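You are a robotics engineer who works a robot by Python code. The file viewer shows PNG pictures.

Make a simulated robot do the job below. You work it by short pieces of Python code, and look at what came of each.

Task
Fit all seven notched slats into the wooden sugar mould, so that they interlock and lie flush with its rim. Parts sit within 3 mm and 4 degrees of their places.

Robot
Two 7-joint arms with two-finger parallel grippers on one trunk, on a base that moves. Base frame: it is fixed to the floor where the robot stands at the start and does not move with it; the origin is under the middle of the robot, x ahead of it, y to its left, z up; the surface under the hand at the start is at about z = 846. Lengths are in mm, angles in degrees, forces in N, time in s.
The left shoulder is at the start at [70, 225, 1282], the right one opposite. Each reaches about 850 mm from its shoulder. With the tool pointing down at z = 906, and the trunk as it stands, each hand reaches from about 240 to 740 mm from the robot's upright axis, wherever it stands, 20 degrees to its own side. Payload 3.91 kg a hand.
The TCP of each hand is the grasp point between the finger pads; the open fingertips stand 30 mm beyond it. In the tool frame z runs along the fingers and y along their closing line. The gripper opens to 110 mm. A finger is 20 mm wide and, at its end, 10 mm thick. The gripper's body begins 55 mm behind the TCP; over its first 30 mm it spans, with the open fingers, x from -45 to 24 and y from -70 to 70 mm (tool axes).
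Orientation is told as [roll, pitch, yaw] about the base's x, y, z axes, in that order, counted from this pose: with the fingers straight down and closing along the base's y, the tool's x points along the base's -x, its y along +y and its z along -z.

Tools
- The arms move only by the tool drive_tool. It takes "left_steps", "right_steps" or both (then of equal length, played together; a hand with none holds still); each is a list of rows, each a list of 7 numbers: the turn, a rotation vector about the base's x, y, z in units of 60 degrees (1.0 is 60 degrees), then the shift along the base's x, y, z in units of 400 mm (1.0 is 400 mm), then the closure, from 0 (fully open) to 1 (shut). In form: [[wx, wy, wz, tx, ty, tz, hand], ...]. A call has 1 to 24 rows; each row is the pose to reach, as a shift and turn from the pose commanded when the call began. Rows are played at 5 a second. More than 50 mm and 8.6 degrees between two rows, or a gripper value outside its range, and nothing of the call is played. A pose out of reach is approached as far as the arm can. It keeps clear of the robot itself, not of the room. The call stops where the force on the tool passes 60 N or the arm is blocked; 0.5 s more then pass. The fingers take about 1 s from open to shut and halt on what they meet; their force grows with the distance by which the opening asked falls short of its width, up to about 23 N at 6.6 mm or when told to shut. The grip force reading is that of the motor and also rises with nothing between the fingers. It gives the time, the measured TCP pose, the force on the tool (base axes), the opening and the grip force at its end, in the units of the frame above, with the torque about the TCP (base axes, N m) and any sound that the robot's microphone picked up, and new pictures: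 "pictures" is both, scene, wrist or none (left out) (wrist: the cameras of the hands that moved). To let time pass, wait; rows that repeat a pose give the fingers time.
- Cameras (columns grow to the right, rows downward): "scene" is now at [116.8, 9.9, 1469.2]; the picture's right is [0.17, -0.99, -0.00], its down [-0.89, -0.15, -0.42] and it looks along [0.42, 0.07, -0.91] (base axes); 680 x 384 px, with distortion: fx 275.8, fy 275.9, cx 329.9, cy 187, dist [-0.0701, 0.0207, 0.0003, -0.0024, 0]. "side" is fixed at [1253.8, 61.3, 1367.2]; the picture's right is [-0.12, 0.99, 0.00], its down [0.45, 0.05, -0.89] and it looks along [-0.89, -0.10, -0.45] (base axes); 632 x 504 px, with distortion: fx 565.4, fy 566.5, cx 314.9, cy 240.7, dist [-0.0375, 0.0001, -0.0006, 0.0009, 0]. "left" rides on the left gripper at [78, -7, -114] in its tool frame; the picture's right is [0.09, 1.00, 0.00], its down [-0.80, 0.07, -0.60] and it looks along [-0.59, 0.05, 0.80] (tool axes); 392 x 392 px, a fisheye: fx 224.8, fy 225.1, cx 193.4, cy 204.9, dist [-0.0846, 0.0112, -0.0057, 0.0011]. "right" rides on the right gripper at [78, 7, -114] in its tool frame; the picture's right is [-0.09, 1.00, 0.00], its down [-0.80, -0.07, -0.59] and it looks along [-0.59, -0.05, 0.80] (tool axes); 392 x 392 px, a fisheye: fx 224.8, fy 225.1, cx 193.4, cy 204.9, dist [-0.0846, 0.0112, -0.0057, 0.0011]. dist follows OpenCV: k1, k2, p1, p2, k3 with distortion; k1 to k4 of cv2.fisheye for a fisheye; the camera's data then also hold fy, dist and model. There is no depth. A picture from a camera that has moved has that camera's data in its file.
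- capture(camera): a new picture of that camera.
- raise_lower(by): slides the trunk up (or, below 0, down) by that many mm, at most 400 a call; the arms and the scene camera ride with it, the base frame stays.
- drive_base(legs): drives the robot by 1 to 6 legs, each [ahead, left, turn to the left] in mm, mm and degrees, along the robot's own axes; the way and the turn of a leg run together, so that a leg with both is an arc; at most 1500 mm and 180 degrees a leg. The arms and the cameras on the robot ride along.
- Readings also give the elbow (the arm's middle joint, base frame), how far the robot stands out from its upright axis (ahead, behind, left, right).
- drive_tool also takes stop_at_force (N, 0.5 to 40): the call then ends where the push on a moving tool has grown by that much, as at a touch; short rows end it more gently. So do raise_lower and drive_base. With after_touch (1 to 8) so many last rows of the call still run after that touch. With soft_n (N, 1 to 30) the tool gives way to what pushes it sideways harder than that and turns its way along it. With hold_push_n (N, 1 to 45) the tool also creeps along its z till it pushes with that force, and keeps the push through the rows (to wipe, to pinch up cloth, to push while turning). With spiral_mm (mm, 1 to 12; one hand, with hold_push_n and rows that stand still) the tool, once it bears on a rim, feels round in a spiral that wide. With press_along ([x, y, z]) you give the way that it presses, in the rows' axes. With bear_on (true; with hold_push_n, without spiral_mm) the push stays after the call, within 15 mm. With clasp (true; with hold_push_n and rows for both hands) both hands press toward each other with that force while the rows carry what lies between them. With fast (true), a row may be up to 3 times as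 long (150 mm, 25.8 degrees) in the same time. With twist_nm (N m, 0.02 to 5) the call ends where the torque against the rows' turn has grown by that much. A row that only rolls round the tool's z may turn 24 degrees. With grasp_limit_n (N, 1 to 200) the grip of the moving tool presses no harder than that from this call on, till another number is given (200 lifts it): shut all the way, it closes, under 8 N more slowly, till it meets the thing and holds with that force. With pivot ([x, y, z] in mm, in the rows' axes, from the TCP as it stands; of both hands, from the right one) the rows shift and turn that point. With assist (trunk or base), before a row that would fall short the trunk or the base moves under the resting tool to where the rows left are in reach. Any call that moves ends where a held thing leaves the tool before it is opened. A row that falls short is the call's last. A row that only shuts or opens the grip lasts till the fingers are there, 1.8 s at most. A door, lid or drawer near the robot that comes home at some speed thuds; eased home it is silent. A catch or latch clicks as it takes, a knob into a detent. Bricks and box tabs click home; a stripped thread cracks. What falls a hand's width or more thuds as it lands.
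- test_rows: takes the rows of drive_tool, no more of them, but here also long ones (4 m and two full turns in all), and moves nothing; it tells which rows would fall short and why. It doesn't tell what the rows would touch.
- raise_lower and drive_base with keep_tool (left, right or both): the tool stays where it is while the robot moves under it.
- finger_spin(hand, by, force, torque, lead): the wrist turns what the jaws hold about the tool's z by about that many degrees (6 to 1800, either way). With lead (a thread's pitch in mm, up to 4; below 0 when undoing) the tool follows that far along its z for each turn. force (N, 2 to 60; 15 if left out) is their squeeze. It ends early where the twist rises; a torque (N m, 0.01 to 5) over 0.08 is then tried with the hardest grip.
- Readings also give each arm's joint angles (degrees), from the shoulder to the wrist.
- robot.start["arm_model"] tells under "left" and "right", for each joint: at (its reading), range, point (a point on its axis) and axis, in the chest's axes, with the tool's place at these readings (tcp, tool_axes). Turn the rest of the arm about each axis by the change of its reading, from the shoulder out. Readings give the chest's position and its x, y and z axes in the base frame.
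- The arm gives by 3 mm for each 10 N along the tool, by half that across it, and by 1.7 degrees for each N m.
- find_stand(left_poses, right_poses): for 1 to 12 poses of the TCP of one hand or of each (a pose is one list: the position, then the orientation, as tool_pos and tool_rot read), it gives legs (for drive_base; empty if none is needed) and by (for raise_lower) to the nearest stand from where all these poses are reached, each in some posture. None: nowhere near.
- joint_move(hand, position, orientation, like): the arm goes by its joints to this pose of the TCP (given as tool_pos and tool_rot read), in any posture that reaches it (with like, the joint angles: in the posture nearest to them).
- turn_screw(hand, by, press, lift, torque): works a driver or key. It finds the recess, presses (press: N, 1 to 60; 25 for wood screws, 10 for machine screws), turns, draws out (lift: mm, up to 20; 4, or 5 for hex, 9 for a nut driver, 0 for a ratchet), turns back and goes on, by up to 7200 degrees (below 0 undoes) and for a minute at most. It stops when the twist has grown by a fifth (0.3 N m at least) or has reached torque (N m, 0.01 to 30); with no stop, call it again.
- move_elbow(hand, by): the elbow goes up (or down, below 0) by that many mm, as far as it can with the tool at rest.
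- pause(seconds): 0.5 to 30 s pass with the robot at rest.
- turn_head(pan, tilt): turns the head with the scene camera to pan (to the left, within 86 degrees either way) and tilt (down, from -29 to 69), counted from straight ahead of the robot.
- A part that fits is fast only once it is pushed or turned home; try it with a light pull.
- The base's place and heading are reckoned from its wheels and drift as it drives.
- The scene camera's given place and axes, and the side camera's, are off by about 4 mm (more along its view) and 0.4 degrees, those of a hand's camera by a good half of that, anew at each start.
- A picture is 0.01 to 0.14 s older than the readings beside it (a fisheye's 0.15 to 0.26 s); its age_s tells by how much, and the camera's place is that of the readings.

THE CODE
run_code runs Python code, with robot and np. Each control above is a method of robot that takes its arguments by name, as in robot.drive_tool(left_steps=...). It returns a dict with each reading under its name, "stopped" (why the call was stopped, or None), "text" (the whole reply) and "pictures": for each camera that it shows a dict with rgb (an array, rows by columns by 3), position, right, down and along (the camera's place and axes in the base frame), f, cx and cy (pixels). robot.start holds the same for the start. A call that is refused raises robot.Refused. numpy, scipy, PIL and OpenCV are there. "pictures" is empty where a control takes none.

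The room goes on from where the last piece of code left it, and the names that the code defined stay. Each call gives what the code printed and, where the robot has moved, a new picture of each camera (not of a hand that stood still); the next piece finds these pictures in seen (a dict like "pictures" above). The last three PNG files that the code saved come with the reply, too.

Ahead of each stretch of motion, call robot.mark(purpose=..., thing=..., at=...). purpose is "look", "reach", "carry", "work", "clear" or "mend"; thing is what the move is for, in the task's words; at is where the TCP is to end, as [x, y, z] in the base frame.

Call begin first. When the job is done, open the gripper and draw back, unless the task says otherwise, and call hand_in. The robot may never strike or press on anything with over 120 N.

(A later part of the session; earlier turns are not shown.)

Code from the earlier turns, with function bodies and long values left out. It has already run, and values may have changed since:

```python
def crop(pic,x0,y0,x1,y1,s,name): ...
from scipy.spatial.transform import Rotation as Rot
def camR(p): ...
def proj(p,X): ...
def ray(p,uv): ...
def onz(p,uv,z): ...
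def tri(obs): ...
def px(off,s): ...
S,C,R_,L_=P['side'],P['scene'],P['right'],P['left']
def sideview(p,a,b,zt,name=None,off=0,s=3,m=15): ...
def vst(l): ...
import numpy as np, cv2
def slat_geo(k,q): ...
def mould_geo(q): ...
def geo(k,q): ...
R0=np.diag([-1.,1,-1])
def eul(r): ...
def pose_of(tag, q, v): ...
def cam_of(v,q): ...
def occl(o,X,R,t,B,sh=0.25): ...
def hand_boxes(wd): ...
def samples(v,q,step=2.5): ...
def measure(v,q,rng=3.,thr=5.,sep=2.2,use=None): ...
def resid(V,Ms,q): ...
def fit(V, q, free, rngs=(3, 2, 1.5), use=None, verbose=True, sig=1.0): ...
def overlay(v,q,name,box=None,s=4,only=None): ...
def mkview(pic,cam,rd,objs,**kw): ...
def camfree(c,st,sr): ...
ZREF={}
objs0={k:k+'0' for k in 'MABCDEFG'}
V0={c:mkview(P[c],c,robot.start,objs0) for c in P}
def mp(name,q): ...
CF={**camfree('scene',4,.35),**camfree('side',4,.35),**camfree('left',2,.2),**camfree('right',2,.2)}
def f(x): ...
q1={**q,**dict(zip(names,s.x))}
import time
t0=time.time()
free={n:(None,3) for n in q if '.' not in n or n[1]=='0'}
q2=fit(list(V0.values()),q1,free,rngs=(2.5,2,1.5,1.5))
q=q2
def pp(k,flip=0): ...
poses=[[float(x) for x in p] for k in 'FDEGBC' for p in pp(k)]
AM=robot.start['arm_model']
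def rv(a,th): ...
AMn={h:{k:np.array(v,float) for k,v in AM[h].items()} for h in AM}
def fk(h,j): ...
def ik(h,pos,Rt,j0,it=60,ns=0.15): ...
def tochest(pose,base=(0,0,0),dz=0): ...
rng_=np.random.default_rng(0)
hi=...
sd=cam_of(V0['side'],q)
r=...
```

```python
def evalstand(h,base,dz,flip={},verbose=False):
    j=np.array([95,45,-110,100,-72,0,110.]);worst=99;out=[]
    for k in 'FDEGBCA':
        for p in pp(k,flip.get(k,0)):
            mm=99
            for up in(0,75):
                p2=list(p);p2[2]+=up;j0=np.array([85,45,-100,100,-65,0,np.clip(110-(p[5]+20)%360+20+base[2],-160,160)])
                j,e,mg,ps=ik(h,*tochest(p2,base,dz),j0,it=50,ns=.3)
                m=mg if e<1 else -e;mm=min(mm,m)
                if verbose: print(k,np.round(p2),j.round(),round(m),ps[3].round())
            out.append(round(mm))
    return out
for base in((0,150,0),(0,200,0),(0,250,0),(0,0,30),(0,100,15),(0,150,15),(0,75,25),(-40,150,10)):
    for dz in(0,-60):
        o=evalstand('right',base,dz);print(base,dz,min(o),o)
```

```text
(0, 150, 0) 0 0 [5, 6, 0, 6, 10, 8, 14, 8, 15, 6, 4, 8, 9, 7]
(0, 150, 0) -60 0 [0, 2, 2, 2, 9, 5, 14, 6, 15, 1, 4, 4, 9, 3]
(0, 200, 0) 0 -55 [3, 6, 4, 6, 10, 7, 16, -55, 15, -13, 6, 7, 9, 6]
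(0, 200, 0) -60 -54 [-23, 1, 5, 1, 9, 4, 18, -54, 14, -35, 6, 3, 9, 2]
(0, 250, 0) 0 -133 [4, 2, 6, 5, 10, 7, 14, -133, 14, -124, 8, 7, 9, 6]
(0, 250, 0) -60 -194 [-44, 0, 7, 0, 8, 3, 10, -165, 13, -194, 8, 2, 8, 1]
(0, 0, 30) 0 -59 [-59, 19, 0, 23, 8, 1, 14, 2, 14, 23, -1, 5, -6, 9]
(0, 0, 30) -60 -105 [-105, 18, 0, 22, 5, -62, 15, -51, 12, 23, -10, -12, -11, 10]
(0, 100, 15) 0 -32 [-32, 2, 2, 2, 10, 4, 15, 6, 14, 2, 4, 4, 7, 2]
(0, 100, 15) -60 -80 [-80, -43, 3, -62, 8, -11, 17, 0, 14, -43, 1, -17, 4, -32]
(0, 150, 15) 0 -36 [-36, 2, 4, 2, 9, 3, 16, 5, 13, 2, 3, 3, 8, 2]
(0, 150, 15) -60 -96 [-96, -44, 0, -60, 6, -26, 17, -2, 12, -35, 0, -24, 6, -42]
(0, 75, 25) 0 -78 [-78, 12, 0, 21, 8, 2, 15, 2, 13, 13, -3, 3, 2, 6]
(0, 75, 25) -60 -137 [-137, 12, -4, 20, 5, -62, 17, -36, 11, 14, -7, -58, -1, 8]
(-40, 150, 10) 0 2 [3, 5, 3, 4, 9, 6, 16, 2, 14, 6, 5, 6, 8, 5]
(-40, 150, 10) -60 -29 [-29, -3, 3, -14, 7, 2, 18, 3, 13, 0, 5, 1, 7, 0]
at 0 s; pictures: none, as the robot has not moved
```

```python
for base in((0,150,0),(0,175,0),(20,175,0),(0,175,5),(0,160,5),(-20,170,8),(0,200,0)):
    for dz in(0,40,80):
        o=evalstand('right',base,dz);print(base,dz,min(o),o)
evalstand('right',(0,175,0),40,verbose=True)
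```

```text
(0, 150, 0) 0 0 [5, 6, 0, 6, 10, 8, 14, 8, 15, 6, 4, 8, 9, 7]
(0, 150, 0) 40 -3 [8, 9, 1, 10, 11, 10, 13, -3, 15, 9, 4, 10, 9, 10]
(0, 150, 0) 80 -66 [12, 12, 0, 13, 12, 12, 12, -66, 15, 8, 4, 12, 10, 12]
(0, 175, 0) 0 -6 [4, 6, 3, 6, 10, 8, 15, -6, 15, 9, 5, 7, 9, 7]
(0, 175, 0) 40 -47 [8, 9, 3, 10, 11, 10, 14, -47, 15, 5, 5, 10, 10, 9]
(0, 175, 0) 80 -107 [12, 12, 3, 13, 12, 12, 13, -107, 15, -23, 5, 12, 10, 12]
(20, 175, 0) 0 2 [2, 6, 4, 5, 11, 7, 15, 7, 16, 5, 5, 7, 9, 6]
(20, 175, 0) 40 4 [7, 9, 4, 9, 12, 10, 13, 10, 16, 9, 5, 10, 10, 9]
(20, 175, 0) 80 -10 [12, 12, 3, 13, 13, 12, 12, -10, 16, 11, 5, 13, 10, 12]
(0, 175, 5) 0 2 [2, 5, 4, 4, 10, 6, 16, 7, 15, 5, 6, 6, 9, 5]
(0, 175, 5) 40 4 [7, 9, 4, 9, 12, 9, 14, 8, 15, 10, 6, 9, 9, 9]
(0, 175, 5) 80 -16 [13, 12, 4, 13, 13, 12, 14, -16, 15, 9, 6, 13, 10, 12]
(0, 160, 5) 0 2 [2, 5, 3, 4, 10, 6, 15, 7, 15, 5, 5, 6, 9, 6]
(0, 160, 5) 40 4 [7, 9, 4, 9, 12, 9, 14, 10, 15, 9, 5, 10, 9, 9]
(0, 160, 5) 80 2 [12, 12, 3, 13, 13, 12, 13, 2, 15, 13, 5, 13, 10, 12]
(-20, 170, 8) 0 2 [2, 5, 4, 4, 10, 6, 16, 8, 14, 6, 6, 6, 9, 5]
(-20, 170, 8) 40 0 [9, 9, 4, 8, 11, 9, 15, 0, 15, 12, 6, 9, 9, 9]
(-20, 170, 8) 80 -49 [14, 12, 4, 13, 13, 12, 14, -49, 15, 4, 6, 12, 10, 12]
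(0, 200, 0) 0 -55 [3, 6, 4, 6, 10, 7, 16, -55, 15, -13, 6, 7, 9, 6]
(0, 200, 0) 40 -88 [8, 9, 5, 9, 11, 10, 15, -88, 15, -38, 6, 9, 10, 9]
(0, 200, 0) 80 -126 [13, 13, 4, 13, 13, 12, 14, -126, 15, -85, 6, 12, 10, 12]
F [294. -76. 886.   0.   0.  27.] [ 54.  68. -90. 123. -68. -28. 112.] 16 [ 169. -496.  -75.]
F [294. -76. 961.   0.   0.  27.] [  77.   72. -100.  134.  -76.  -18.  123.] 8 [ 173. -504.  -28.]
F [ 547. -343.  898.    0.    0.    1.] [  74.   42. -102.   29.  -69.   13.   79.] 15 [ 290. -413.  -66.]
F [ 547. -343.  973.    0.    0.    1.] [  86.   50. -106.   43.  -75.   12.   84.] 9 [ 272. -442.  -18.]
D [501. 282. 891.   0.   0.   1.] [ 61. -17. -65.  30. -79. -41. 126.] 5 [ 315. -118. -128.]
D [501. 282. 966.   0.   0.   1.] [ 82. -14. -98.  47. -81.  -2. 151.] 3 [ 348. -133.  -42.]
D [ 499. -280.  898.    0.    0.   91.] [ 73.  59. -96.  66. -68.   0.   7.] 16 [ 230. -471.  -52.]
D [ 499. -280.  973.    0.    0.   91.] [  88.   63. -105.   74.  -74.    4.   11.] 10 [ 220. -482.   -9.]
E [594. -17. 886.   0.   0.  23.] [ 75.  19. -99.  46. -71.  -1.  95.] 13 [ 344. -304.  -76.]
E [594. -17. 961.   0.   0.  23.] [  88.   23. -108.   59.  -73.    8.  105.] 11 [ 348. -324.  -15.]
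E [ 544. -199.  898.    0.    0.    1.] [ 74.  47. -96.  62. -70.  -1. 104.] 14 [ 277. -429.  -60.]
E [ 544. -199.  973.    0.    0.    1.] [  89.   50. -106.   71.  -74.    5.  110.] 10 [ 272. -443.   -8.]
G [256. 231. 886.   0.   0.  96.] [  77.   -2. -114.  103.  -70.  -18.   99.] 14 [ 354. -194.  -75.]
G [256. 231. 961.   0.   0.  96.] [  94.   -4. -112.  113.  -67.   -5.  110.] 17 [ 362. -183.   16.]
G [ 627. -278.  898.    0.    0.   91.] [  75.   20. -147.   12.  -39.   57.   29.] -47 [ 337. -316.  -87.]
G [ 627. -278.  973.    0.    0.   91.] [  87.   24. -144.   21.  -60.   48.   11.] 3 [ 343. -334.  -29.]
B [ 503.  113.  891.    0.    0. -179.] [  79.   15. -107.   73.  -68.   -4.  -32.] 16 [ 354. -283.  -59.]
B [ 503.  113.  966.    0.    0. -179.] [  93.   16. -113.   82.  -69.    6.  -24.] 15 [ 358. -290.   11.]
B [ 548. -400.  898.    0.    0.    1.] [  76.   35. -142.   16.  -48.   50.   96.] 5 [ 305. -388.  -76.]
B [ 548. -400.  973.    0.    0.    1.] [  86.   40. -130.   22.  -68.   37.   79.] 16 [ 303. -406.  -28.]
C [501. 240. 891.   0.   0.   1.] [ 67.  -7. -86.  46. -79. -21. 139.] 5 [ 338. -168. -111.]
C [501. 240. 966.   0.   0.   1.] [  84.   -5. -100.   60.  -79.   -0.  154.] 5 [ 360. -180.  -34.]
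C [ 570. -279.  898.    0.    0.   91.] [  75.   40. -100.   36.  -69.    9.   -2.] 15 [ 299. -402.  -63.]
C [ 570. -279.  973.    0.    0.   91.] [  88.   46. -108.   49.  -74.   12.    4.] 10 [ 287. -426.  -13.]
A [504.  71. 891.   0.   0.   1.] [ 73.  23. -96.  75. -73. -11. 140.] 11 [ 336. -323.  -83.]
A [504.  71. 966.   0.   0.   1.] [  88.   25. -105.   85.  -74.   -0.  149.] 10 [ 345. -332.  -13.]
A [ 545. -275.  898.    0.    0.    1.] [ 74.  48. -96.  50. -70.   3.  92.] 14 [ 272. -434.  -60.]
A [ 545. -275.  973.    0.    0.    1.] [  88.   52. -106.   59.  -75.    8.   97.] 9 [ 263. -450.  -11.]
at 0 s; pictures: none, as the robot has not moved
```

```python
crop(S,0,400,632,504,2.5,'a.png')
crop(S,120,0,632,260,3,'b.png')
print('table corners',onz(sd,[[597,463],[512,258],[0,423],[113,220]],840))
for uv in([265,458],[300,492],[350,502],[400,495],[445,472]):
    print('base',[onz(sd,uv,z)[0,:2].round() for z in(100,200,300)])
for uv in([112,502],[141,448],[168,490],[160,447],[133,502],[505,480],[500,502],[527,480],[553,480],[548,502],[3,445],[15,500]):
    print(uv,[onz(sd,uv,z)[0,:2].round() for z in(0,200,400,600,780)])
```

```text
table corners [[ 754.06  335.1   840.  ]
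 [ 250.78  330.35  840.  ]
 [ 779.81 -398.25  840.  ]
 [ 178.68 -517.73  840.  ]]
base [array([ 140., -210.]), array([ 228., -189.]), array([ 316., -168.])]
base [array([241., -96.]), array([321., -84.]), array([401., -71.])]
base [array([257.,  38.]), array([335.,  39.]), array([414.,  41.])]
base [array([220., 168.]), array([301., 159.]), array([383., 150.])]
base [array([130., 292.]), array([219., 274.]), array([307., 255.])]
[112, 502] [array([ 263., -629.]), array([ 408., -528.]), array([ 553., -427.]), array([ 697., -327.]), array([ 828., -237.])]
[141, 448] [array([  63., -622.]), array([ 237., -523.]), array([ 411., -423.]), array([ 585., -323.]), array([ 742., -234.])]
[168, 490] [array([ 203., -486.]), array([ 356., -406.]), array([ 510., -326.]), array([ 664., -247.]), array([ 802., -175.])]
[160, 447] [array([  51., -565.]), array([ 227., -474.]), array([ 403., -382.]), array([ 579., -291.]), array([ 737., -209.])]
[133, 502] [array([ 255., -570.]), array([ 401., -478.]), array([ 547., -386.]), array([ 693., -294.]), array([ 825., -211.])]
[505, 480] [array([ 52., 484.]), array([228., 422.]), array([403., 359.]), array([579., 297.]), array([737., 241.])]
[500, 502] [array([131., 456.]), array([295., 398.]), array([459., 340.]), array([623., 282.]), array([771., 230.])]
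[527, 480] [array([ 45., 548.]), array([222., 477.]), array([399., 405.]), array([575., 334.]), array([734., 269.])]
[553, 480] [array([ 37., 625.]), array([215., 542.]), array([393., 459.]), array([571., 377.]), array([731., 302.])]
[548, 502] [array([117., 592.]), array([283., 514.]), array([449., 436.]), array([616., 358.]), array([765., 288.])]
[3, 445] [array([  111., -1060.]), array([ 278., -896.]), array([ 445., -733.]), array([ 612., -569.]), array([ 763., -422.])]
[15, 500] [array([ 295., -905.]), array([ 435., -764.]), array([ 575., -623.]), array([ 716., -482.]), array([ 842., -355.])]
at 0 s; pictures: a.png, b.png
```

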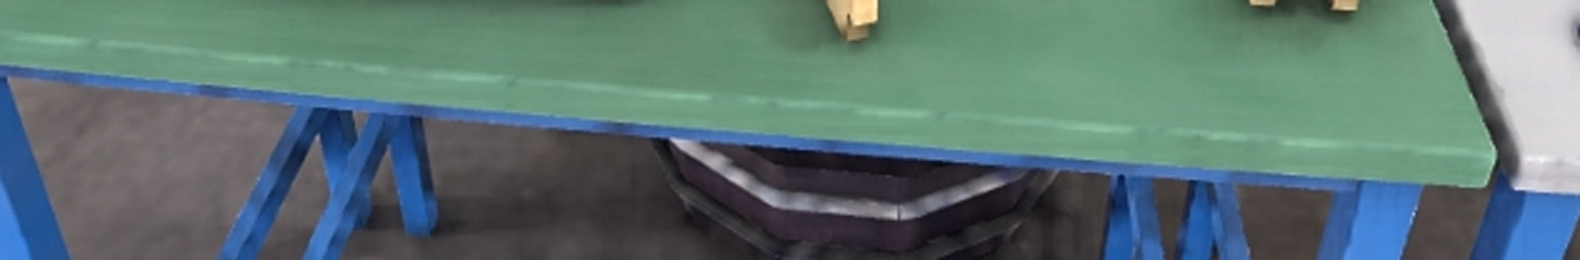

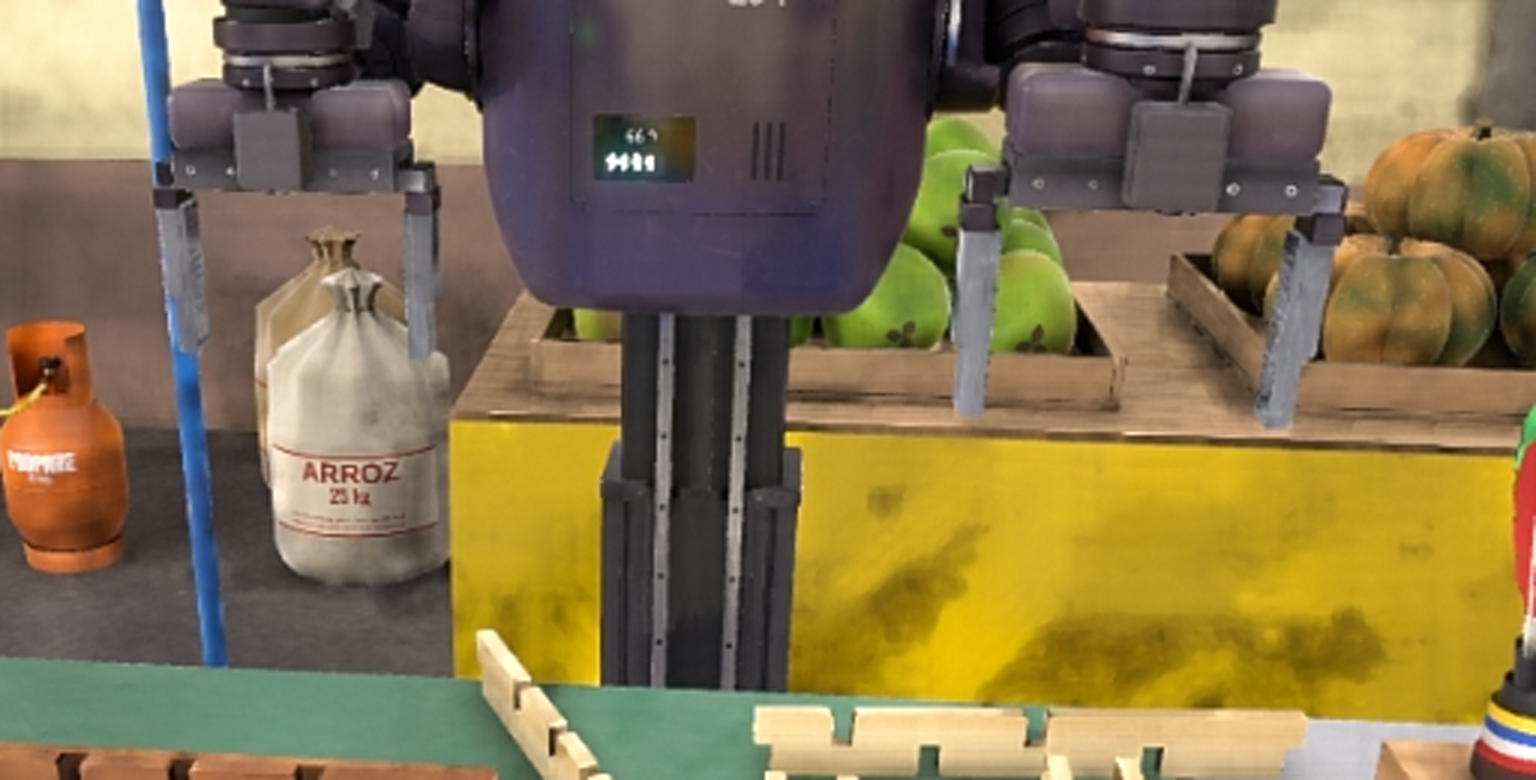

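```python
for uv in([442,502],[451,502],[445,472],[473,500],[484,500]):
    r=ray(sd,uv)[0];print(uv,[(sd['position']+r*(x-sd['position'][0])/r[0]).round() for x in(170,210)])
print(onz(sd,[[163,492],[175,491],[170,494]],0))
for h in AMn: AMn[h]['range'][6]=[-720,720]
def evalstand(h,base,dz,flip={},verbose=False,keys='FDEGBCA'):
    out=[]
    for k in keys:
        for p in pp(k,flip.get(k,0)):
            mm=99
            for up in(0,70):
                p2=list(p);p2[2]+=up;j0=np.array([85,45,-100,100,-65,0,110+(-1 if h=='right' else 1)*(p[5]-base[2])])
                j,e,mg,ps=ik(h,*tochest(p2,base,dz),j0,it=40,ns=.3)
                m=mg if e<1 else -e;mm=min(mm,m)
                if verbose: print(k,np.round(p2),j.round(),round(m),ps[3].round())
            out.append(round(mm))
    return out
for base in((0,40,10),(0,40,15),(0,40,20),(-25,65,10),(-25,65,15),(-25,65,20),(-50,90,12),(-50,90,18),(-50,90,24),(-80,110,20)):
    for dz in(0,50):
        o=evalstand('right',base,dz);print(base,dz,round(np.hypot(170-base[0],275-base[1])),min(o),o)
for base in((0,-225,0),(0,-225,-10),(-30,-250,-5)):
    for dz in(0,50):
        o=evalstand('left',base,dz);print('L',base,dz,min(o),o)
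```

```text
[442, 502] [array([170., 289.,  27.]), array([210., 280.,  76.])]
[451, 502] [array([170., 313.,  30.]), array([210., 304.,  79.])]
[445, 472] [array([170., 284., 145.]), array([210., 275., 190.])]
[473, 500] [array([170., 370.,  46.]), array([210., 359.,  95.])]
[484, 500] [array([170., 399.,  50.]), array([210., 387.,  99.])]
[[ 211.02 -497.41    0.  ]
 [ 203.21 -464.38    0.  ]
 [ 214.94 -475.2     0.  ]]
(0, 40, 10) 0 290 -132 [3, 5, -132, 5, 13, 9, 5, 8, 14, 5, -7, 7, 15, 7]
(0, 40, 10) 50 290 -192 [9, 10, -192, 10, 14, 12, 6, 11, 14, 10, -65, 11, 15, 11]
(0, 40, 15) 0 290 -42 [-7, 3, -42, 3, 12, 7, 10, 7, 15, 3, 11, 5, 15, 4]
(0, 40, 15) 50 290 -83 [6, 10, -83, 10, 14, 11, 10, 11, 15, 10, 7, 10, 15, 10]
(0, 40, 20) 0 290 -33 [-33, 3, 9, 4, 11, 4, 15, 5, 14, 3, 13, 3, 14, 3]
(0, 40, 20) 50 290 3 [3, 11, 3, 12, 13, 10, 14, 10, 15, 12, 13, 10, 15, 10]
(-25, 65, 10) 0 287 -100 [5, 6, -100, 5, 12, 8, 11, 7, 14, 5, 3, 7, 15, 7]
(-25, 65, 10) 50 287 -89 [11, 11, -89, 10, 13, 12, 11, 10, 14, 10, -32, 11, 15, 11]
(-25, 65, 15) 0 287 0 [2, 4, 0, 3, 12, 7, 16, 7, 14, 4, 11, 6, 14, 5]
(-25, 65, 15) 50 287 -45 [8, 10, -45, 10, 13, 11, 14, 11, 14, 10, 11, 11, 15, 10]
(-25, 65, 20) 0 287 -12 [-12, 3, 11, 3, 11, 4, 17, 6, 14, 3, 13, 4, 13, 3]
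(-25, 65, 20) 50 287 5 [5, 11, 7, 12, 13, 10, 15, 10, 14, 11, 13, 10, 14, 10]
(-50, 90, 12) 0 287 -34 [6, 6, -34, 5, 11, 8, 16, 7, 14, 5, 11, 7, 14, 6]
(-50, 90, 12) 50 287 -33 [10, 10, -33, 10, 12, 11, 15, 7, 14, 10, 4, 11, 14, 11]
(-50, 90, 18) 0 287 3 [3, 4, 11, 3, 11, 6, 17, 6, 13, 4, 12, 5, 13, 4]
(-50, 90, 18) 50 287 5 [9, 10, 5, 10, 13, 11, 16, 10, 14, 10, 12, 10, 14, 10]
(-50, 90, 24) 0 287 -3 [-3, 3, 12, 5, 10, 3, 17, 5, 12, 3, 13, 3, 11, 3]
(-50, 90, 24) 50 287 6 [6, 11, 12, 14, 13, 10, 16, 10, 14, 11, 14, 10, 13, 11]
(-80, 110, 20) 0 300 3 [4, 4, 11, 3, 10, 5, 17, 5, 12, 5, 12, 5, 12, 4]
(-80, 110, 20) 50 300 -10 [12, 10, 10, 10, 12, 11, 16, -10, 13, 13, 12, 10, 13, 10]
L (0, -225, 0) 0 -149 [8, -75, 7, 13, 12, 14, 18, -123, 9, -149, 7, 4, 10, 11]
L (0, -225, 0) 50 -201 [13, -98, 11, 13, 13, 14, 23, -201, 12, -150, 11, -6, 13, 9]
L (0, -225, -10) 0 -21 [1, 11, 4, 15, 11, 14, 16, 11, 5, -21, 4, 13, 6, 14]
L (0, -225, -10) 50 -47 [7, 12, 11, 15, 13, 14, 20, 0, 11, -47, 11, 13, 11, 14]
L (-30, -250, -5) 0 -128 [8, 4, 6, 14, 10, 13, 24, -128, 8, -59, 6, 11, 8, 12]
L (-30, -250, -5) 50 -193 [11, -6, 11, 14, 12, 14, 29, -193, 12, -120, 11, 9, 12, 12]
at 0 s; pictures: none, as the robot has not moved
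```

```python
for h in AMn: AMn[h]['range'][6]=[-172,172]
for base,dz in(((-50,85,18),20),((-50,85,20),30),((-60,100,17),20),((-80,130,15),10),((-50,80,22),40)):
    o=evalstand('right',base,dz);print(base,dz,round(np.hypot(170-base[0],275-base[1])),min(o),o)
evalstand('right',(-60,95,19),30,verbose=True)
scn=cam_of(V0['scene'],q)
print('peteca base',onz(scn,[140,178],900), 'feather',tri([(scn,[72,107]),(sd,[631,138])]))
print('sign top',[ (sd['position']+ray(sd,[55,106])[0]*(x-sd['position'][0])/ray(sd,[55,106])[0][0]).round() for x in (250,350)])
```

```text
(-50, 85, 18) 20 291 -17 [6, 6, 1, 6, 10, 7, 15, 8, -17, 6, 4, 7, 8, 6]
(-50, 85, 20) 30 291 -20 [6, 7, 2, 8, 10, 8, 15, 8, -20, 7, 4, 8, 8, 7]
(-60, 100, 17) 20 289 -14 [6, 7, 2, 6, 10, 7, 15, 9, -14, 7, 4, 8, 8, 7]
(-80, 130, 15) 10 289 -67 [5, 6, 2, 5, 9, 7, 16, -67, -16, 5, 4, 7, 8, 6]
(-50, 80, 22) 40 294 -26 [6, 9, 2, 10, 11, 8, 15, 9, -26, 9, 4, 9, 8, 9]
F [294. -76. 886.   0.   0.  27.] [ 50.  76. -86. 127. -66. -27. 127.] 17 [ 138. -510.  -58.]
F [294. -76. 956.   0.   0.  27.] [ 70.  80. -93. 136. -77. -18. 136.] 7 [ 132. -517.  -25.]
F [ 547. -343.  898.    0.    0.    1.] [ 68.  69. -92.  51. -68.   7.  92.] 16 [ 184. -497.  -47.]
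F [ 547. -343.  968.    0.    0.    1.] [ 83.  74. -98.  58. -76.   6.  93.] 8 [ 167. -507.  -15.]
D [501. 282. 891.   0.   0.   1.] [ 74. -17. -94.   9. -75.  -3. 134.] 6 [ 334. -117.  -79.]
D [501. 282. 961.   0.   0.   1.] [ 81.  -6. -93.  33. -82.  -3. 147.] 2 [ 357. -172.  -44.]
D [ 499. -280.  898.    0.    0.   91.] [ 65.  78. -88.  77. -66.  -0.  17.] 18 [ 141. -513.  -35.]
D [ 499. -280.  968.    0.    0.   91.] [ 78.  82. -91.  83. -77.   0.  19.] 7 [ 124. -519.  -13.]
E [594. -17. 886.   0.   0.  23.] [ 76.  35. -98.  51. -70.   1. 103.] 14 [ 315. -378.  -66.]
E [594. -17. 956.   0.   0.  23.] [  88.   38. -106.   61.  -74.    7.  110.] 10 [ 312. -395.  -14.]
E [ 544. -199.  898.    0.    0.    1.] [ 71.  65. -91.  71. -70.  -2. 114.] 14 [ 203. -487.  -48.]
E [ 544. -199.  968.    0.    0.    1.] [  86.   68. -101.   77.  -76.    2.  118.] 8 [ 194. -496.  -11.]
G [256. 231. 886.   0.   0.  96.] [  80.    7. -111.   98.  -69.  -12.  104.] 15 [ 359. -240.  -58.]
G [256. 231. 956.   0.   0.  96.] [  95.    6. -113.  106.  -67.   -1.  112.] 17 [ 365. -237.   19.]
G [ 627. -278.  898.    0.    0.   91.] [  77.   41. -122.   21.  -63.   33.    9.] 19 [ 293. -410.  -62.]
G [ 627. -278.  968.    0.    0.   91.] [  86.   49. -111.   30.  -75.   19.    3.] 9 [ 275. -438.  -20.]
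B [ 503.  113.  891.    0.    0. -179.] [  22.    1.  -19.   78.   44. -102.  172.] -2 [ 197. -224. -270.]
B [ 503.  113.  961.    0.    0. -179.] [  26.    6.  -23.   86.   40. -114.  172.] -17 [ 209. -245. -262.]
B [ 548. -400.  898.    0.    0.    1.] [ 69.  64. -97.  34. -68.  15.  81.] 16 [ 203. -486.  -53.]
B [ 548. -400.  968.    0.    0.    1.] [  83.   71. -100.   43.  -76.   11.   82.] 8 [ 180. -502.  -18.]
C [501. 240. 891.   0.   0.   1.] [ 70.   2. -80.  37. -79. -19. 140.] 5 [ 348. -214. -100.]
C [501. 240. 961.   0.   0.   1.] [ 83.   5. -97.  51. -80.  -0. 154.] 4 [ 363. -234.  -35.]
C [ 570. -279.  898.    0.    0.   91.] [ 73.  63. -96.  53. -68.   6.  10.] 16 [ 212. -483.  -47.]
C [ 570. -279.  968.    0.    0.   91.] [  87.   67. -103.   61.  -76.    7.   12.] 8 [ 198. -494.  -11.]
A [504.  71. 891.   0.   0.   1.] [ 73.  35. -93.  75. -74. -10. 146.] 10 [ 310. -381.  -76.]
A [504.  71. 961.   0.   0.   1.] [  87.   37. -102.   83.  -76.   -0.  154.] 8 [ 315. -391.  -15.]
A [ 545. -275.  898.    0.    0.    1.] [ 69.  68. -91.  63. -69.   2. 103.] 15 [ 185. -496.  -45.]
A [ 545. -275.  968.    0.    0.    1.] [ 84.  73. -98.  69. -76.   3. 105.] 8 [ 172. -505.  -13.]
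peteca base [[329.16 502.11 900.  ]] feather (array([ 343.66,  463.1 , 1125.78]), [array([10.4,  5.7]), array([ 7.6, -7.3])])
sign top [array([ 250., -558., 1110.]), array([ 350., -497., 1136.])]
at 0 s; pictures: none, as the robot has not moved
```

```python
robot.mark(purpose='reach',thing='first notched slat (short, all notches up)',at=[290,-79,886])
r=robot.drive_base(legs=[[-37,87,22]]);print(r['text'])
r=robot.raise_lower(by=30);print(r['text'])
last=r
```

```text
time: 2.2
left_tool_pos: [392.9, 475.3, 1198.6]
left_tool_rot: [0.0, 0.2, 22.5]
left_force: [0.9, -0.2, -0.2]
left_wrist_torque: [-0.01, -0.03, 0.0]
left_width: 110.2
left_finger_force: 0.2
left_joint angles: [130.9, 22.5, -126.5, 74.8, -83.8, 40.3, 132.2]
left_elbow: [91.1, 489.9, 1458.0]
right_tool_pos: [390.7, 61.9, 1171.5]
right_tool_rot: [0.0, 0.1, 22.5]
right_force: [0.0, 0.3, 0.0]
right_wrist_torque: [-0.03, 0.03, -0.01]
right_width: 110.1
right_finger_force: 0.1
right_joint angles: [-29.4, 140.5, 49.1, 121.7, -69.7, 38.5, 162.7]
right_elbow: [287.3, -217.6, 1486.2]
trunk travel left (down, up): [-777.0, 163.0]
robot x, y, heading: [-52.5, 77.0, 22.5]
stands out: [616.0, 265.0, 407.0, 481.0]
chest position: [-47.9, 82.1, 1281.3]
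chest axes: [[0.9238, 0.3828, -0.004], [-0.3828, 0.9238, -0.0004], [0.0035, 0.0019, 1.0]]
head pan, tilt: [9.5, 64.7]
time: 3.2
left_tool_pos: [393.1, 476.9, 1227.4]
left_tool_rot: [0.0, 0.3, 22.5]
left_force: [0.3, 0.4, -0.2]
left_wrist_torque: [0.0, -0.03, -0.03]
left_width: 110.2
left_finger_force: 0.1
left_joint angles: [131.0, 22.3, -126.9, 74.7, -83.6, 40.6, 132.2]
left_elbow: [91.8, 489.6, 1486.7]
right_tool_pos: [392.3, 62.0, 1198.2]
right_tool_rot: [0.0, 0.3, 22.5]
right_force: [0.2, -0.8, 0.0]
right_wrist_torque: [-0.02, -0.01, -0.04]
right_width: 110.1
right_finger_force: 0.1
right_joint angles: [-29.4, 140.6, 49.0, 121.7, -69.6, 38.5, 162.7]
right_elbow: [287.2, -218.1, 1514.6]
trunk travel left (down, up): [-807.0, 133.0]
robot x, y, heading: [-52.5, 76.9, 22.5]
stands out: [618.0, 265.0, 405.0, 482.0]
chest position: [-47.2, 81.1, 1311.8]
chest axes: [[0.9239, 0.3825, -0.0045], [-0.3825, 0.9239, 0.0003], [0.0042, 0.0015, 1.0]]
head pan, tilt: [9.5, 64.7]
at 3 s; pictures: scene, right, left, side
```

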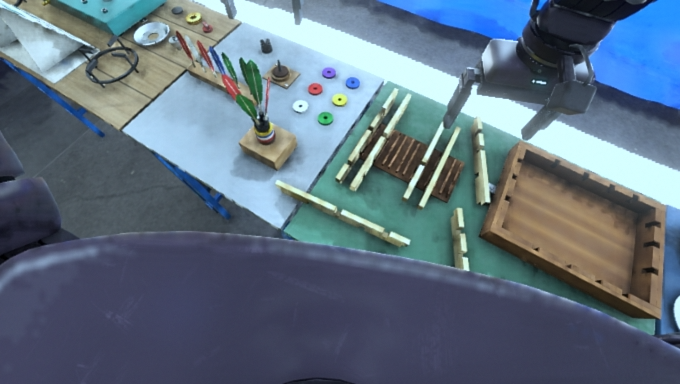

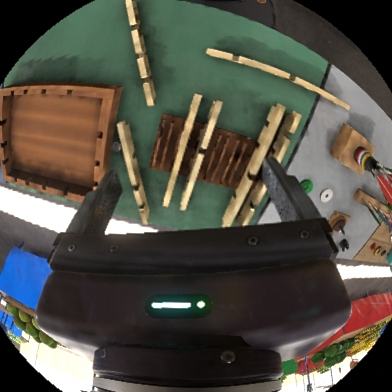

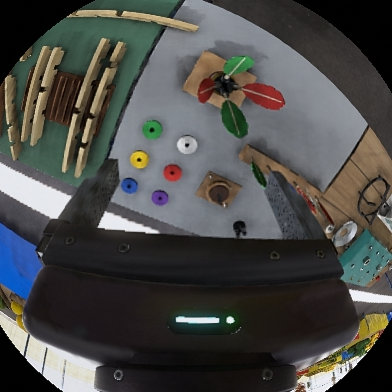

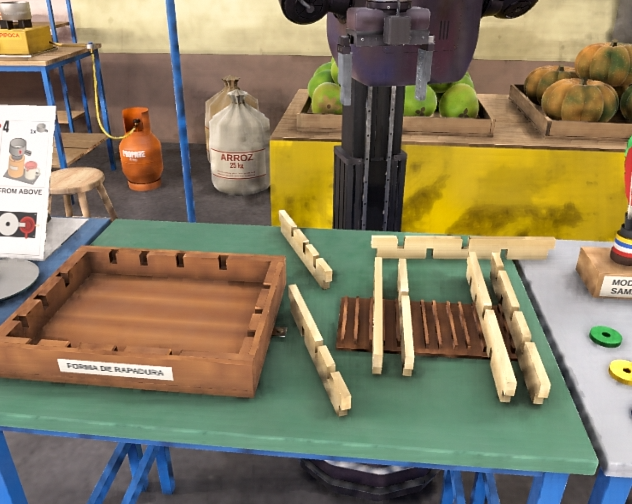

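```python
for v in V0.values(): v['frame']='f0'
q.update({'f0.x':0.,'f0.y':0.,'f0.a':0.})
scmask=V0['scene']['maskfn']
VIEWS=list(V0.values());PV={}
def addid(v,st=.4,sr=.08):
    global q
    i='v%d'%len(PV);v['id']=i;PV[i]=camfree(i,st,sr);q.update({n:0. for n in PV[i]});return v
for c in('scene','left','right'): addid(V0[c])
def newview(cam,rd,objs,pic=None):
    pic=pic or robot.capture(camera=cam)['pictures'][cam]
    v=mkview(pic,cam,rd,objs)
    if cam=='side': v['frame']='f0'
    else: addid(v)
    if cam=='scene': v['maskfn']=scmask
    return v
V1={c:newview(c,last,objs0,seen[c]) for c in('scene','right','left')}
# coarse: move new views into the old frame
q.update({'f1.x':0.,'f1.y':0.,'f1.a':0.})
for v in V1.values(): v['frame']='f1'
qq=fit(list(V1.values()),q,{'f1.x':(0,10),'f1.y':(0,10),'f1.a':(0,1.5)},rngs=(5,4,3,3,2,2))
overlay(V1['right'],qq,'a.png')
for v in V1.values(): v.pop('frame')
```

```text
n 2621 med res 0.30
f1.x=-1.72(0.11)  f1.y=1.65(0.19)  f1.a=-0.05(0.02)
at 3 s; pictures: a.png
```

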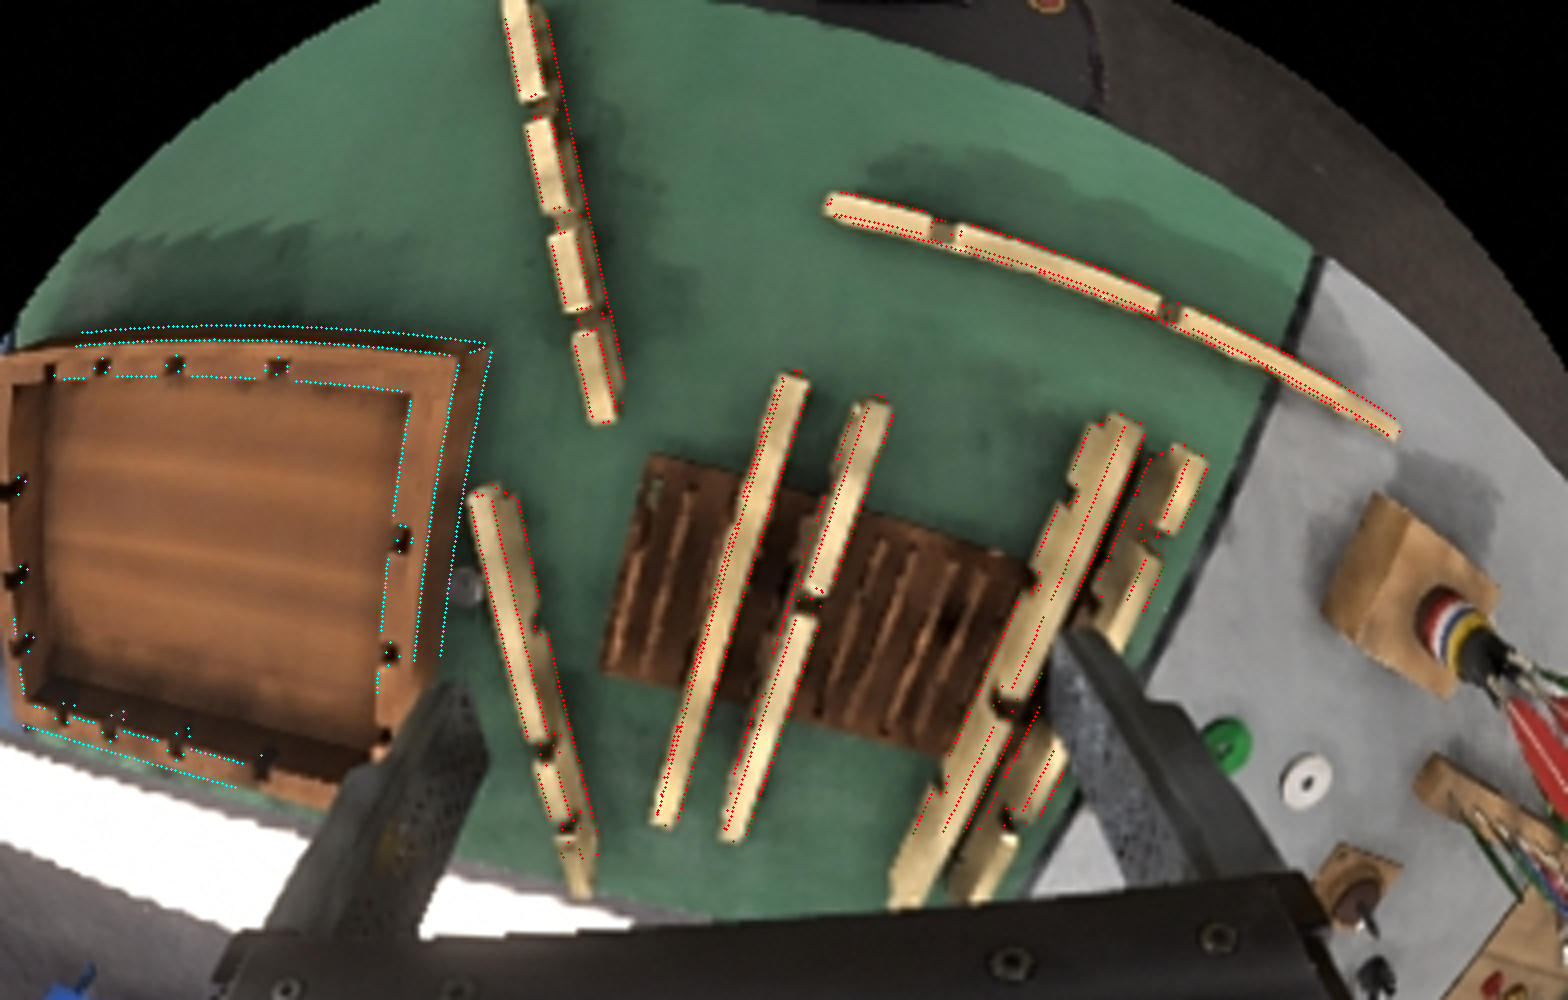

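```python
VIEWS+=list(V1.values())
for k in 'MABCDEFG': q[k+'0.x']+=1.7;q[k+'0.y']-=1.3
q['f0.x']=1.7;q['f0.y']=-1.3
DIM=[n for n in q if '.' not in n]
def allfree(views):
    fr={n:(None,2) for n in DIM};fr.update(CF);fr.update({'f0.x':(0,5),'f0.y':(0,5),'f0.a':(0,.5)})
    for v in views:
        if 'id' in v: fr.update(PV[v['id']])
        for tag in v['objs'].values():
            if tag[0]=='@':
                k=tag[1]
                for a,s in(('x',.6),('y',.6),('z',1.),('a',.2)):
                    q.setdefault('s'+k+'.'+a,0.);fr['s'+k+'.'+a]=(0,s)
            else:
                for n in q:
                    if n.startswith(tag+'.'): fr[n]=PRI.get(n,(None,3))
    return fr
PRI={}
SHOW=DIM+['M0','right','f0']
q=fit(VIEWS,q,allfree(VIEWS),rngs=(2.5,2,1.5),verbose=SHOW+['F0','side','scene'])
jt,e,mg,ps=ik('right',*tochest([292,-80,975,0,0,27],(-52,79,22.5),30),[70,80,-93,136,-77,-18,136],ns=.3);print(jt,e,mg)
j0=np.array(last['right_joint angles']);Rc=np.array(last['chest axes']).T;pc=np.array(last['chest position'])
for s in np.linspace(0,1,9):
    p,R,ps,ax=fk('right',j0+(jt-j0)*s);print((Rc@p+pc).round(),(Rc@R[:,2]),(Rc@ps[3]+pc).round())
```

```text
n 6810 med res 0.15
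Ls=273.43(0.83)  Ll=352.59(0.95)  H=43.06(0.27)  t=12.45(0.09)  e=11.52(0.53)  w=13.22(0.56)  c=0.63(0.42)  cd=-0.13(1.22)  l1=-45.97(0.47)  l2=23.96(0.44)  l3=81.20(0.49)  n4=-120.10(0.48)  n3=-63.29(0.50)  n2=4.06(0.40)  n1=80.69(0.46)  Wx=253.65(0.58)  Wy=332.86(0.70)  wall=22.22(0.16)  pw=13.04(0.65)  pd=12.86(0.36)  pc=0.92(0.45)  Ho=54.90(0.30)  zt=882.64(1.03)  zr=888.46(1.02)  scene.tx=5.67(1.26)  scene.ty=0.87(1.39)  scene.tz=-3.28(1.37)  scene.rx=-0.05(0.10)  scene.ry=0.05(0.09)  scene.rz=-0.10(0.11)  side.tx=-2.23(1.84)  side.ty=0.02(1.22)  side.tz=0.01(1.84)  side.rx=0.10(0.05)  side.ry=-0.10(0.10)  side.rz=0.13(0.06)  right.tx=2.70(1.00)  right.ty=0.48(1.11)  right.tz=-2.45(1.05)  right.rx=0.26(0.11)  right.ry=-0.08(0.09)  right.rz=-0.07(0.10)  f0.x=1.70(0.82)  f0.y=-1.13(0.93)  f0.a=-0.01(0.07)  M0.x=547.49(1.18)  M0.y=-280.48(1.19)  M0.z=894.72(1.03)  M0.a=0.95(0.12)  F0.x=296.46(1.04)  F0.y=-77.47(1.00)  F0.a=27.07(0.14)
[ 65.27  84.25 -85.35 142.09 -79.49 -16.95 141.68] 3.3519720724730636e-13 1.9073829683518113
[ 387.   60. 1202.] [ 0.  0. -1.] [ 287. -217. 1516.]
[ 425.  -22. 1196.] [ 0.1  -0.03 -0.99] [ 254. -265. 1511.]
[ 436.  -93. 1177.] [ 0.14 -0.05 -0.99] [ 224. -307. 1492.]
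[ 425. -141. 1144.] [ 0.13 -0.05 -0.99] [ 203. -342. 1460.]
[ 403. -161. 1101.] [ 0.1  -0.03 -0.99] [ 191. -366. 1421.]
[ 376. -155. 1057.] [ 0.06  0.   -1.  ] [ 192. -379. 1380.]
[ 347. -132. 1019.] [ 0.02  0.02 -1.  ] [ 204. -382. 1341.]
[ 317. -103.  992.] [-0.01  0.03 -1.  ] [ 226. -374. 1311.]
[291. -80. 975.] [-0. -0. -1.] [ 254. -358. 1292.]
at 3 s; pictures: none, as the robot has not moved
```

```python
jt,e,mg,ps=ik('right',*tochest([296.5,-77.5,955,0,0,27],(-52,79,22.5),30),[70,80,-93,136,-77,-18,136],ns=.3);print(jt,e,mg)
robot.mark(purpose='reach',thing='first notched slat (short, all notches up)',at=[296.5,-77.5,886])
last=robot.joint_move(hand='right',position=[296.5,-77.5,955],orientation=[0,0,27.1],like=[float(x) for x in jt]);print(last['text'])
```

```text
[ 61.45  82.38 -85.74 138.8  -76.54 -20.18 139.38] 7.481075349176604e-13 5.200904185081043
time: 8.3
left_tool_pos: [392.3, 476.7, 1228.6]
left_tool_rot: [0.1, 0.2, 22.5]
left_force: [-0.9, 0.1, 0.9]
left_wrist_torque: [0.0, -0.03, -0.01]
left_width: 110.2
left_finger_force: 0.1
left_joint angles: [130.8, 22.4, -126.7, 74.5, -83.7, 40.4, 132.1]
left_elbow: [94.2, 491.9, 1487.1]
right_tool_pos: [296.2, -76.5, 954.1]
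right_tool_rot: [0.1, 0.0, 27.1]
right_force: [-0.7, 0.8, -0.2]
right_wrist_torque: [-0.05, -0.06, 0.0]
right_width: 110.1
right_finger_force: 0.0
right_joint angles: [57.9, 82.7, -81.9, 139.4, -76.9, -20.7, 139.4]
right_elbow: [257.7, -355.2, 1281.3]
trunk travel left (down, up): [-807.0, 133.0]
robot x, y, heading: [-52.5, 76.9, 22.5]
stands out: [617.0, 265.0, 404.0, 588.0]
chest position: [-48.3, 80.9, 1312.0]
chest axes: [[0.9239, 0.3826, -0.0036], [-0.3826, 0.9239, 0.0008], [0.0036, 0.0006, 1.0]]
head pan, tilt: [9.5, 64.7]
at 8 s; pictures: scene, right, side
```

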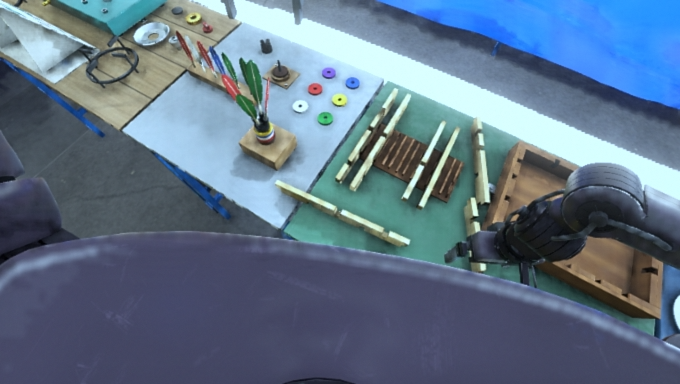

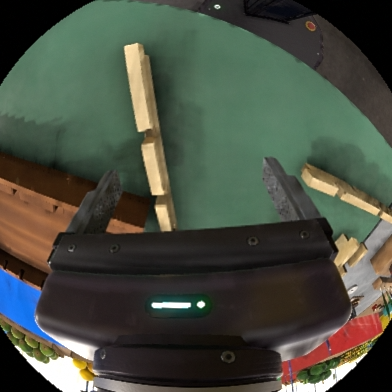

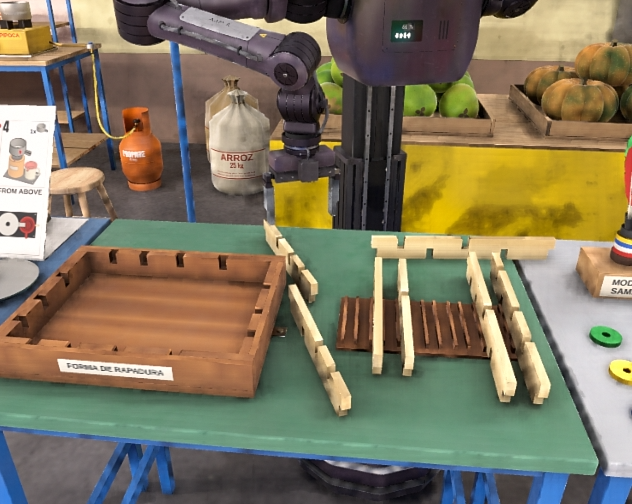

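```python
objs=dict(objs0)
vr=newview('right',last,objs,seen['right']);vs=newview('side',last,objs,seen['side']);vc=newview('scene',last,objs,seen['scene'])
a=onz(cam_of(vr,q),[133,45],q['zt'])[0];b=onz(cam_of(vs,q),[313.5,283],q['zt'])[0];b2=onz(cam_of(vr,q),[165,228],q['zt'])[0];print(a,b,b2,np.linalg.norm(a-b))
d=(b2-a)/np.linalg.norm(b2-a);c=a+d*q['Ls']/2
q.update({'F1.x':c[0],'F1.y':c[1],'F1.a':np.degrees(np.arctan2(d[1],d[0]))});ZREF['F1']='zt';objs['F']='F1'
for v in(vr,vs,vc): v['objs']=dict(objs)
q=fit([vr,vs],q,{n:(None,5) for n in('F1.x','F1.y','F1.a')},rngs=(4,3,2,1.5),use='F')
qq=fit([vs],q,{k+'0.'+a:(None,5) for k in 'MABCDEG' for a in 'xya'},rngs=(3,2,1.5),verbose=False)
print({k:np.round([qq[k+'0.'+a]-q[k+'0.'+a] for a in 'xya'],1) for k in 'MABCDEG'})
overlay(vr,q,'a.png');overlay(vs,q,'b.png',(200,130,450,430),4)
```

```text
[ 219.51 -158.55  882.64] [461.92 -36.26 882.64] [395.5  -68.96 882.64] 271.5125082661829
n 283 med res 0.29
F1.x=339.94(0.30)  F1.y=-98.07(0.18)  F1.a=27.61(0.09)
{'M': array([-0.,  0., -0.]), 'A': array([-0.1,  0. ,  0.1]), 'B': array([-0.3,  0.1,  0. ]), 'C': array([ 0.3, -0.1,  0. ]), 'D': array([ 0.1, -0. ,  0. ]), 'E': array([ 0.3,  0.1, -0.1]), 'G': array([-0.1,  0. ,  0.1])}
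at 8 s; pictures: a.png, b.png
```

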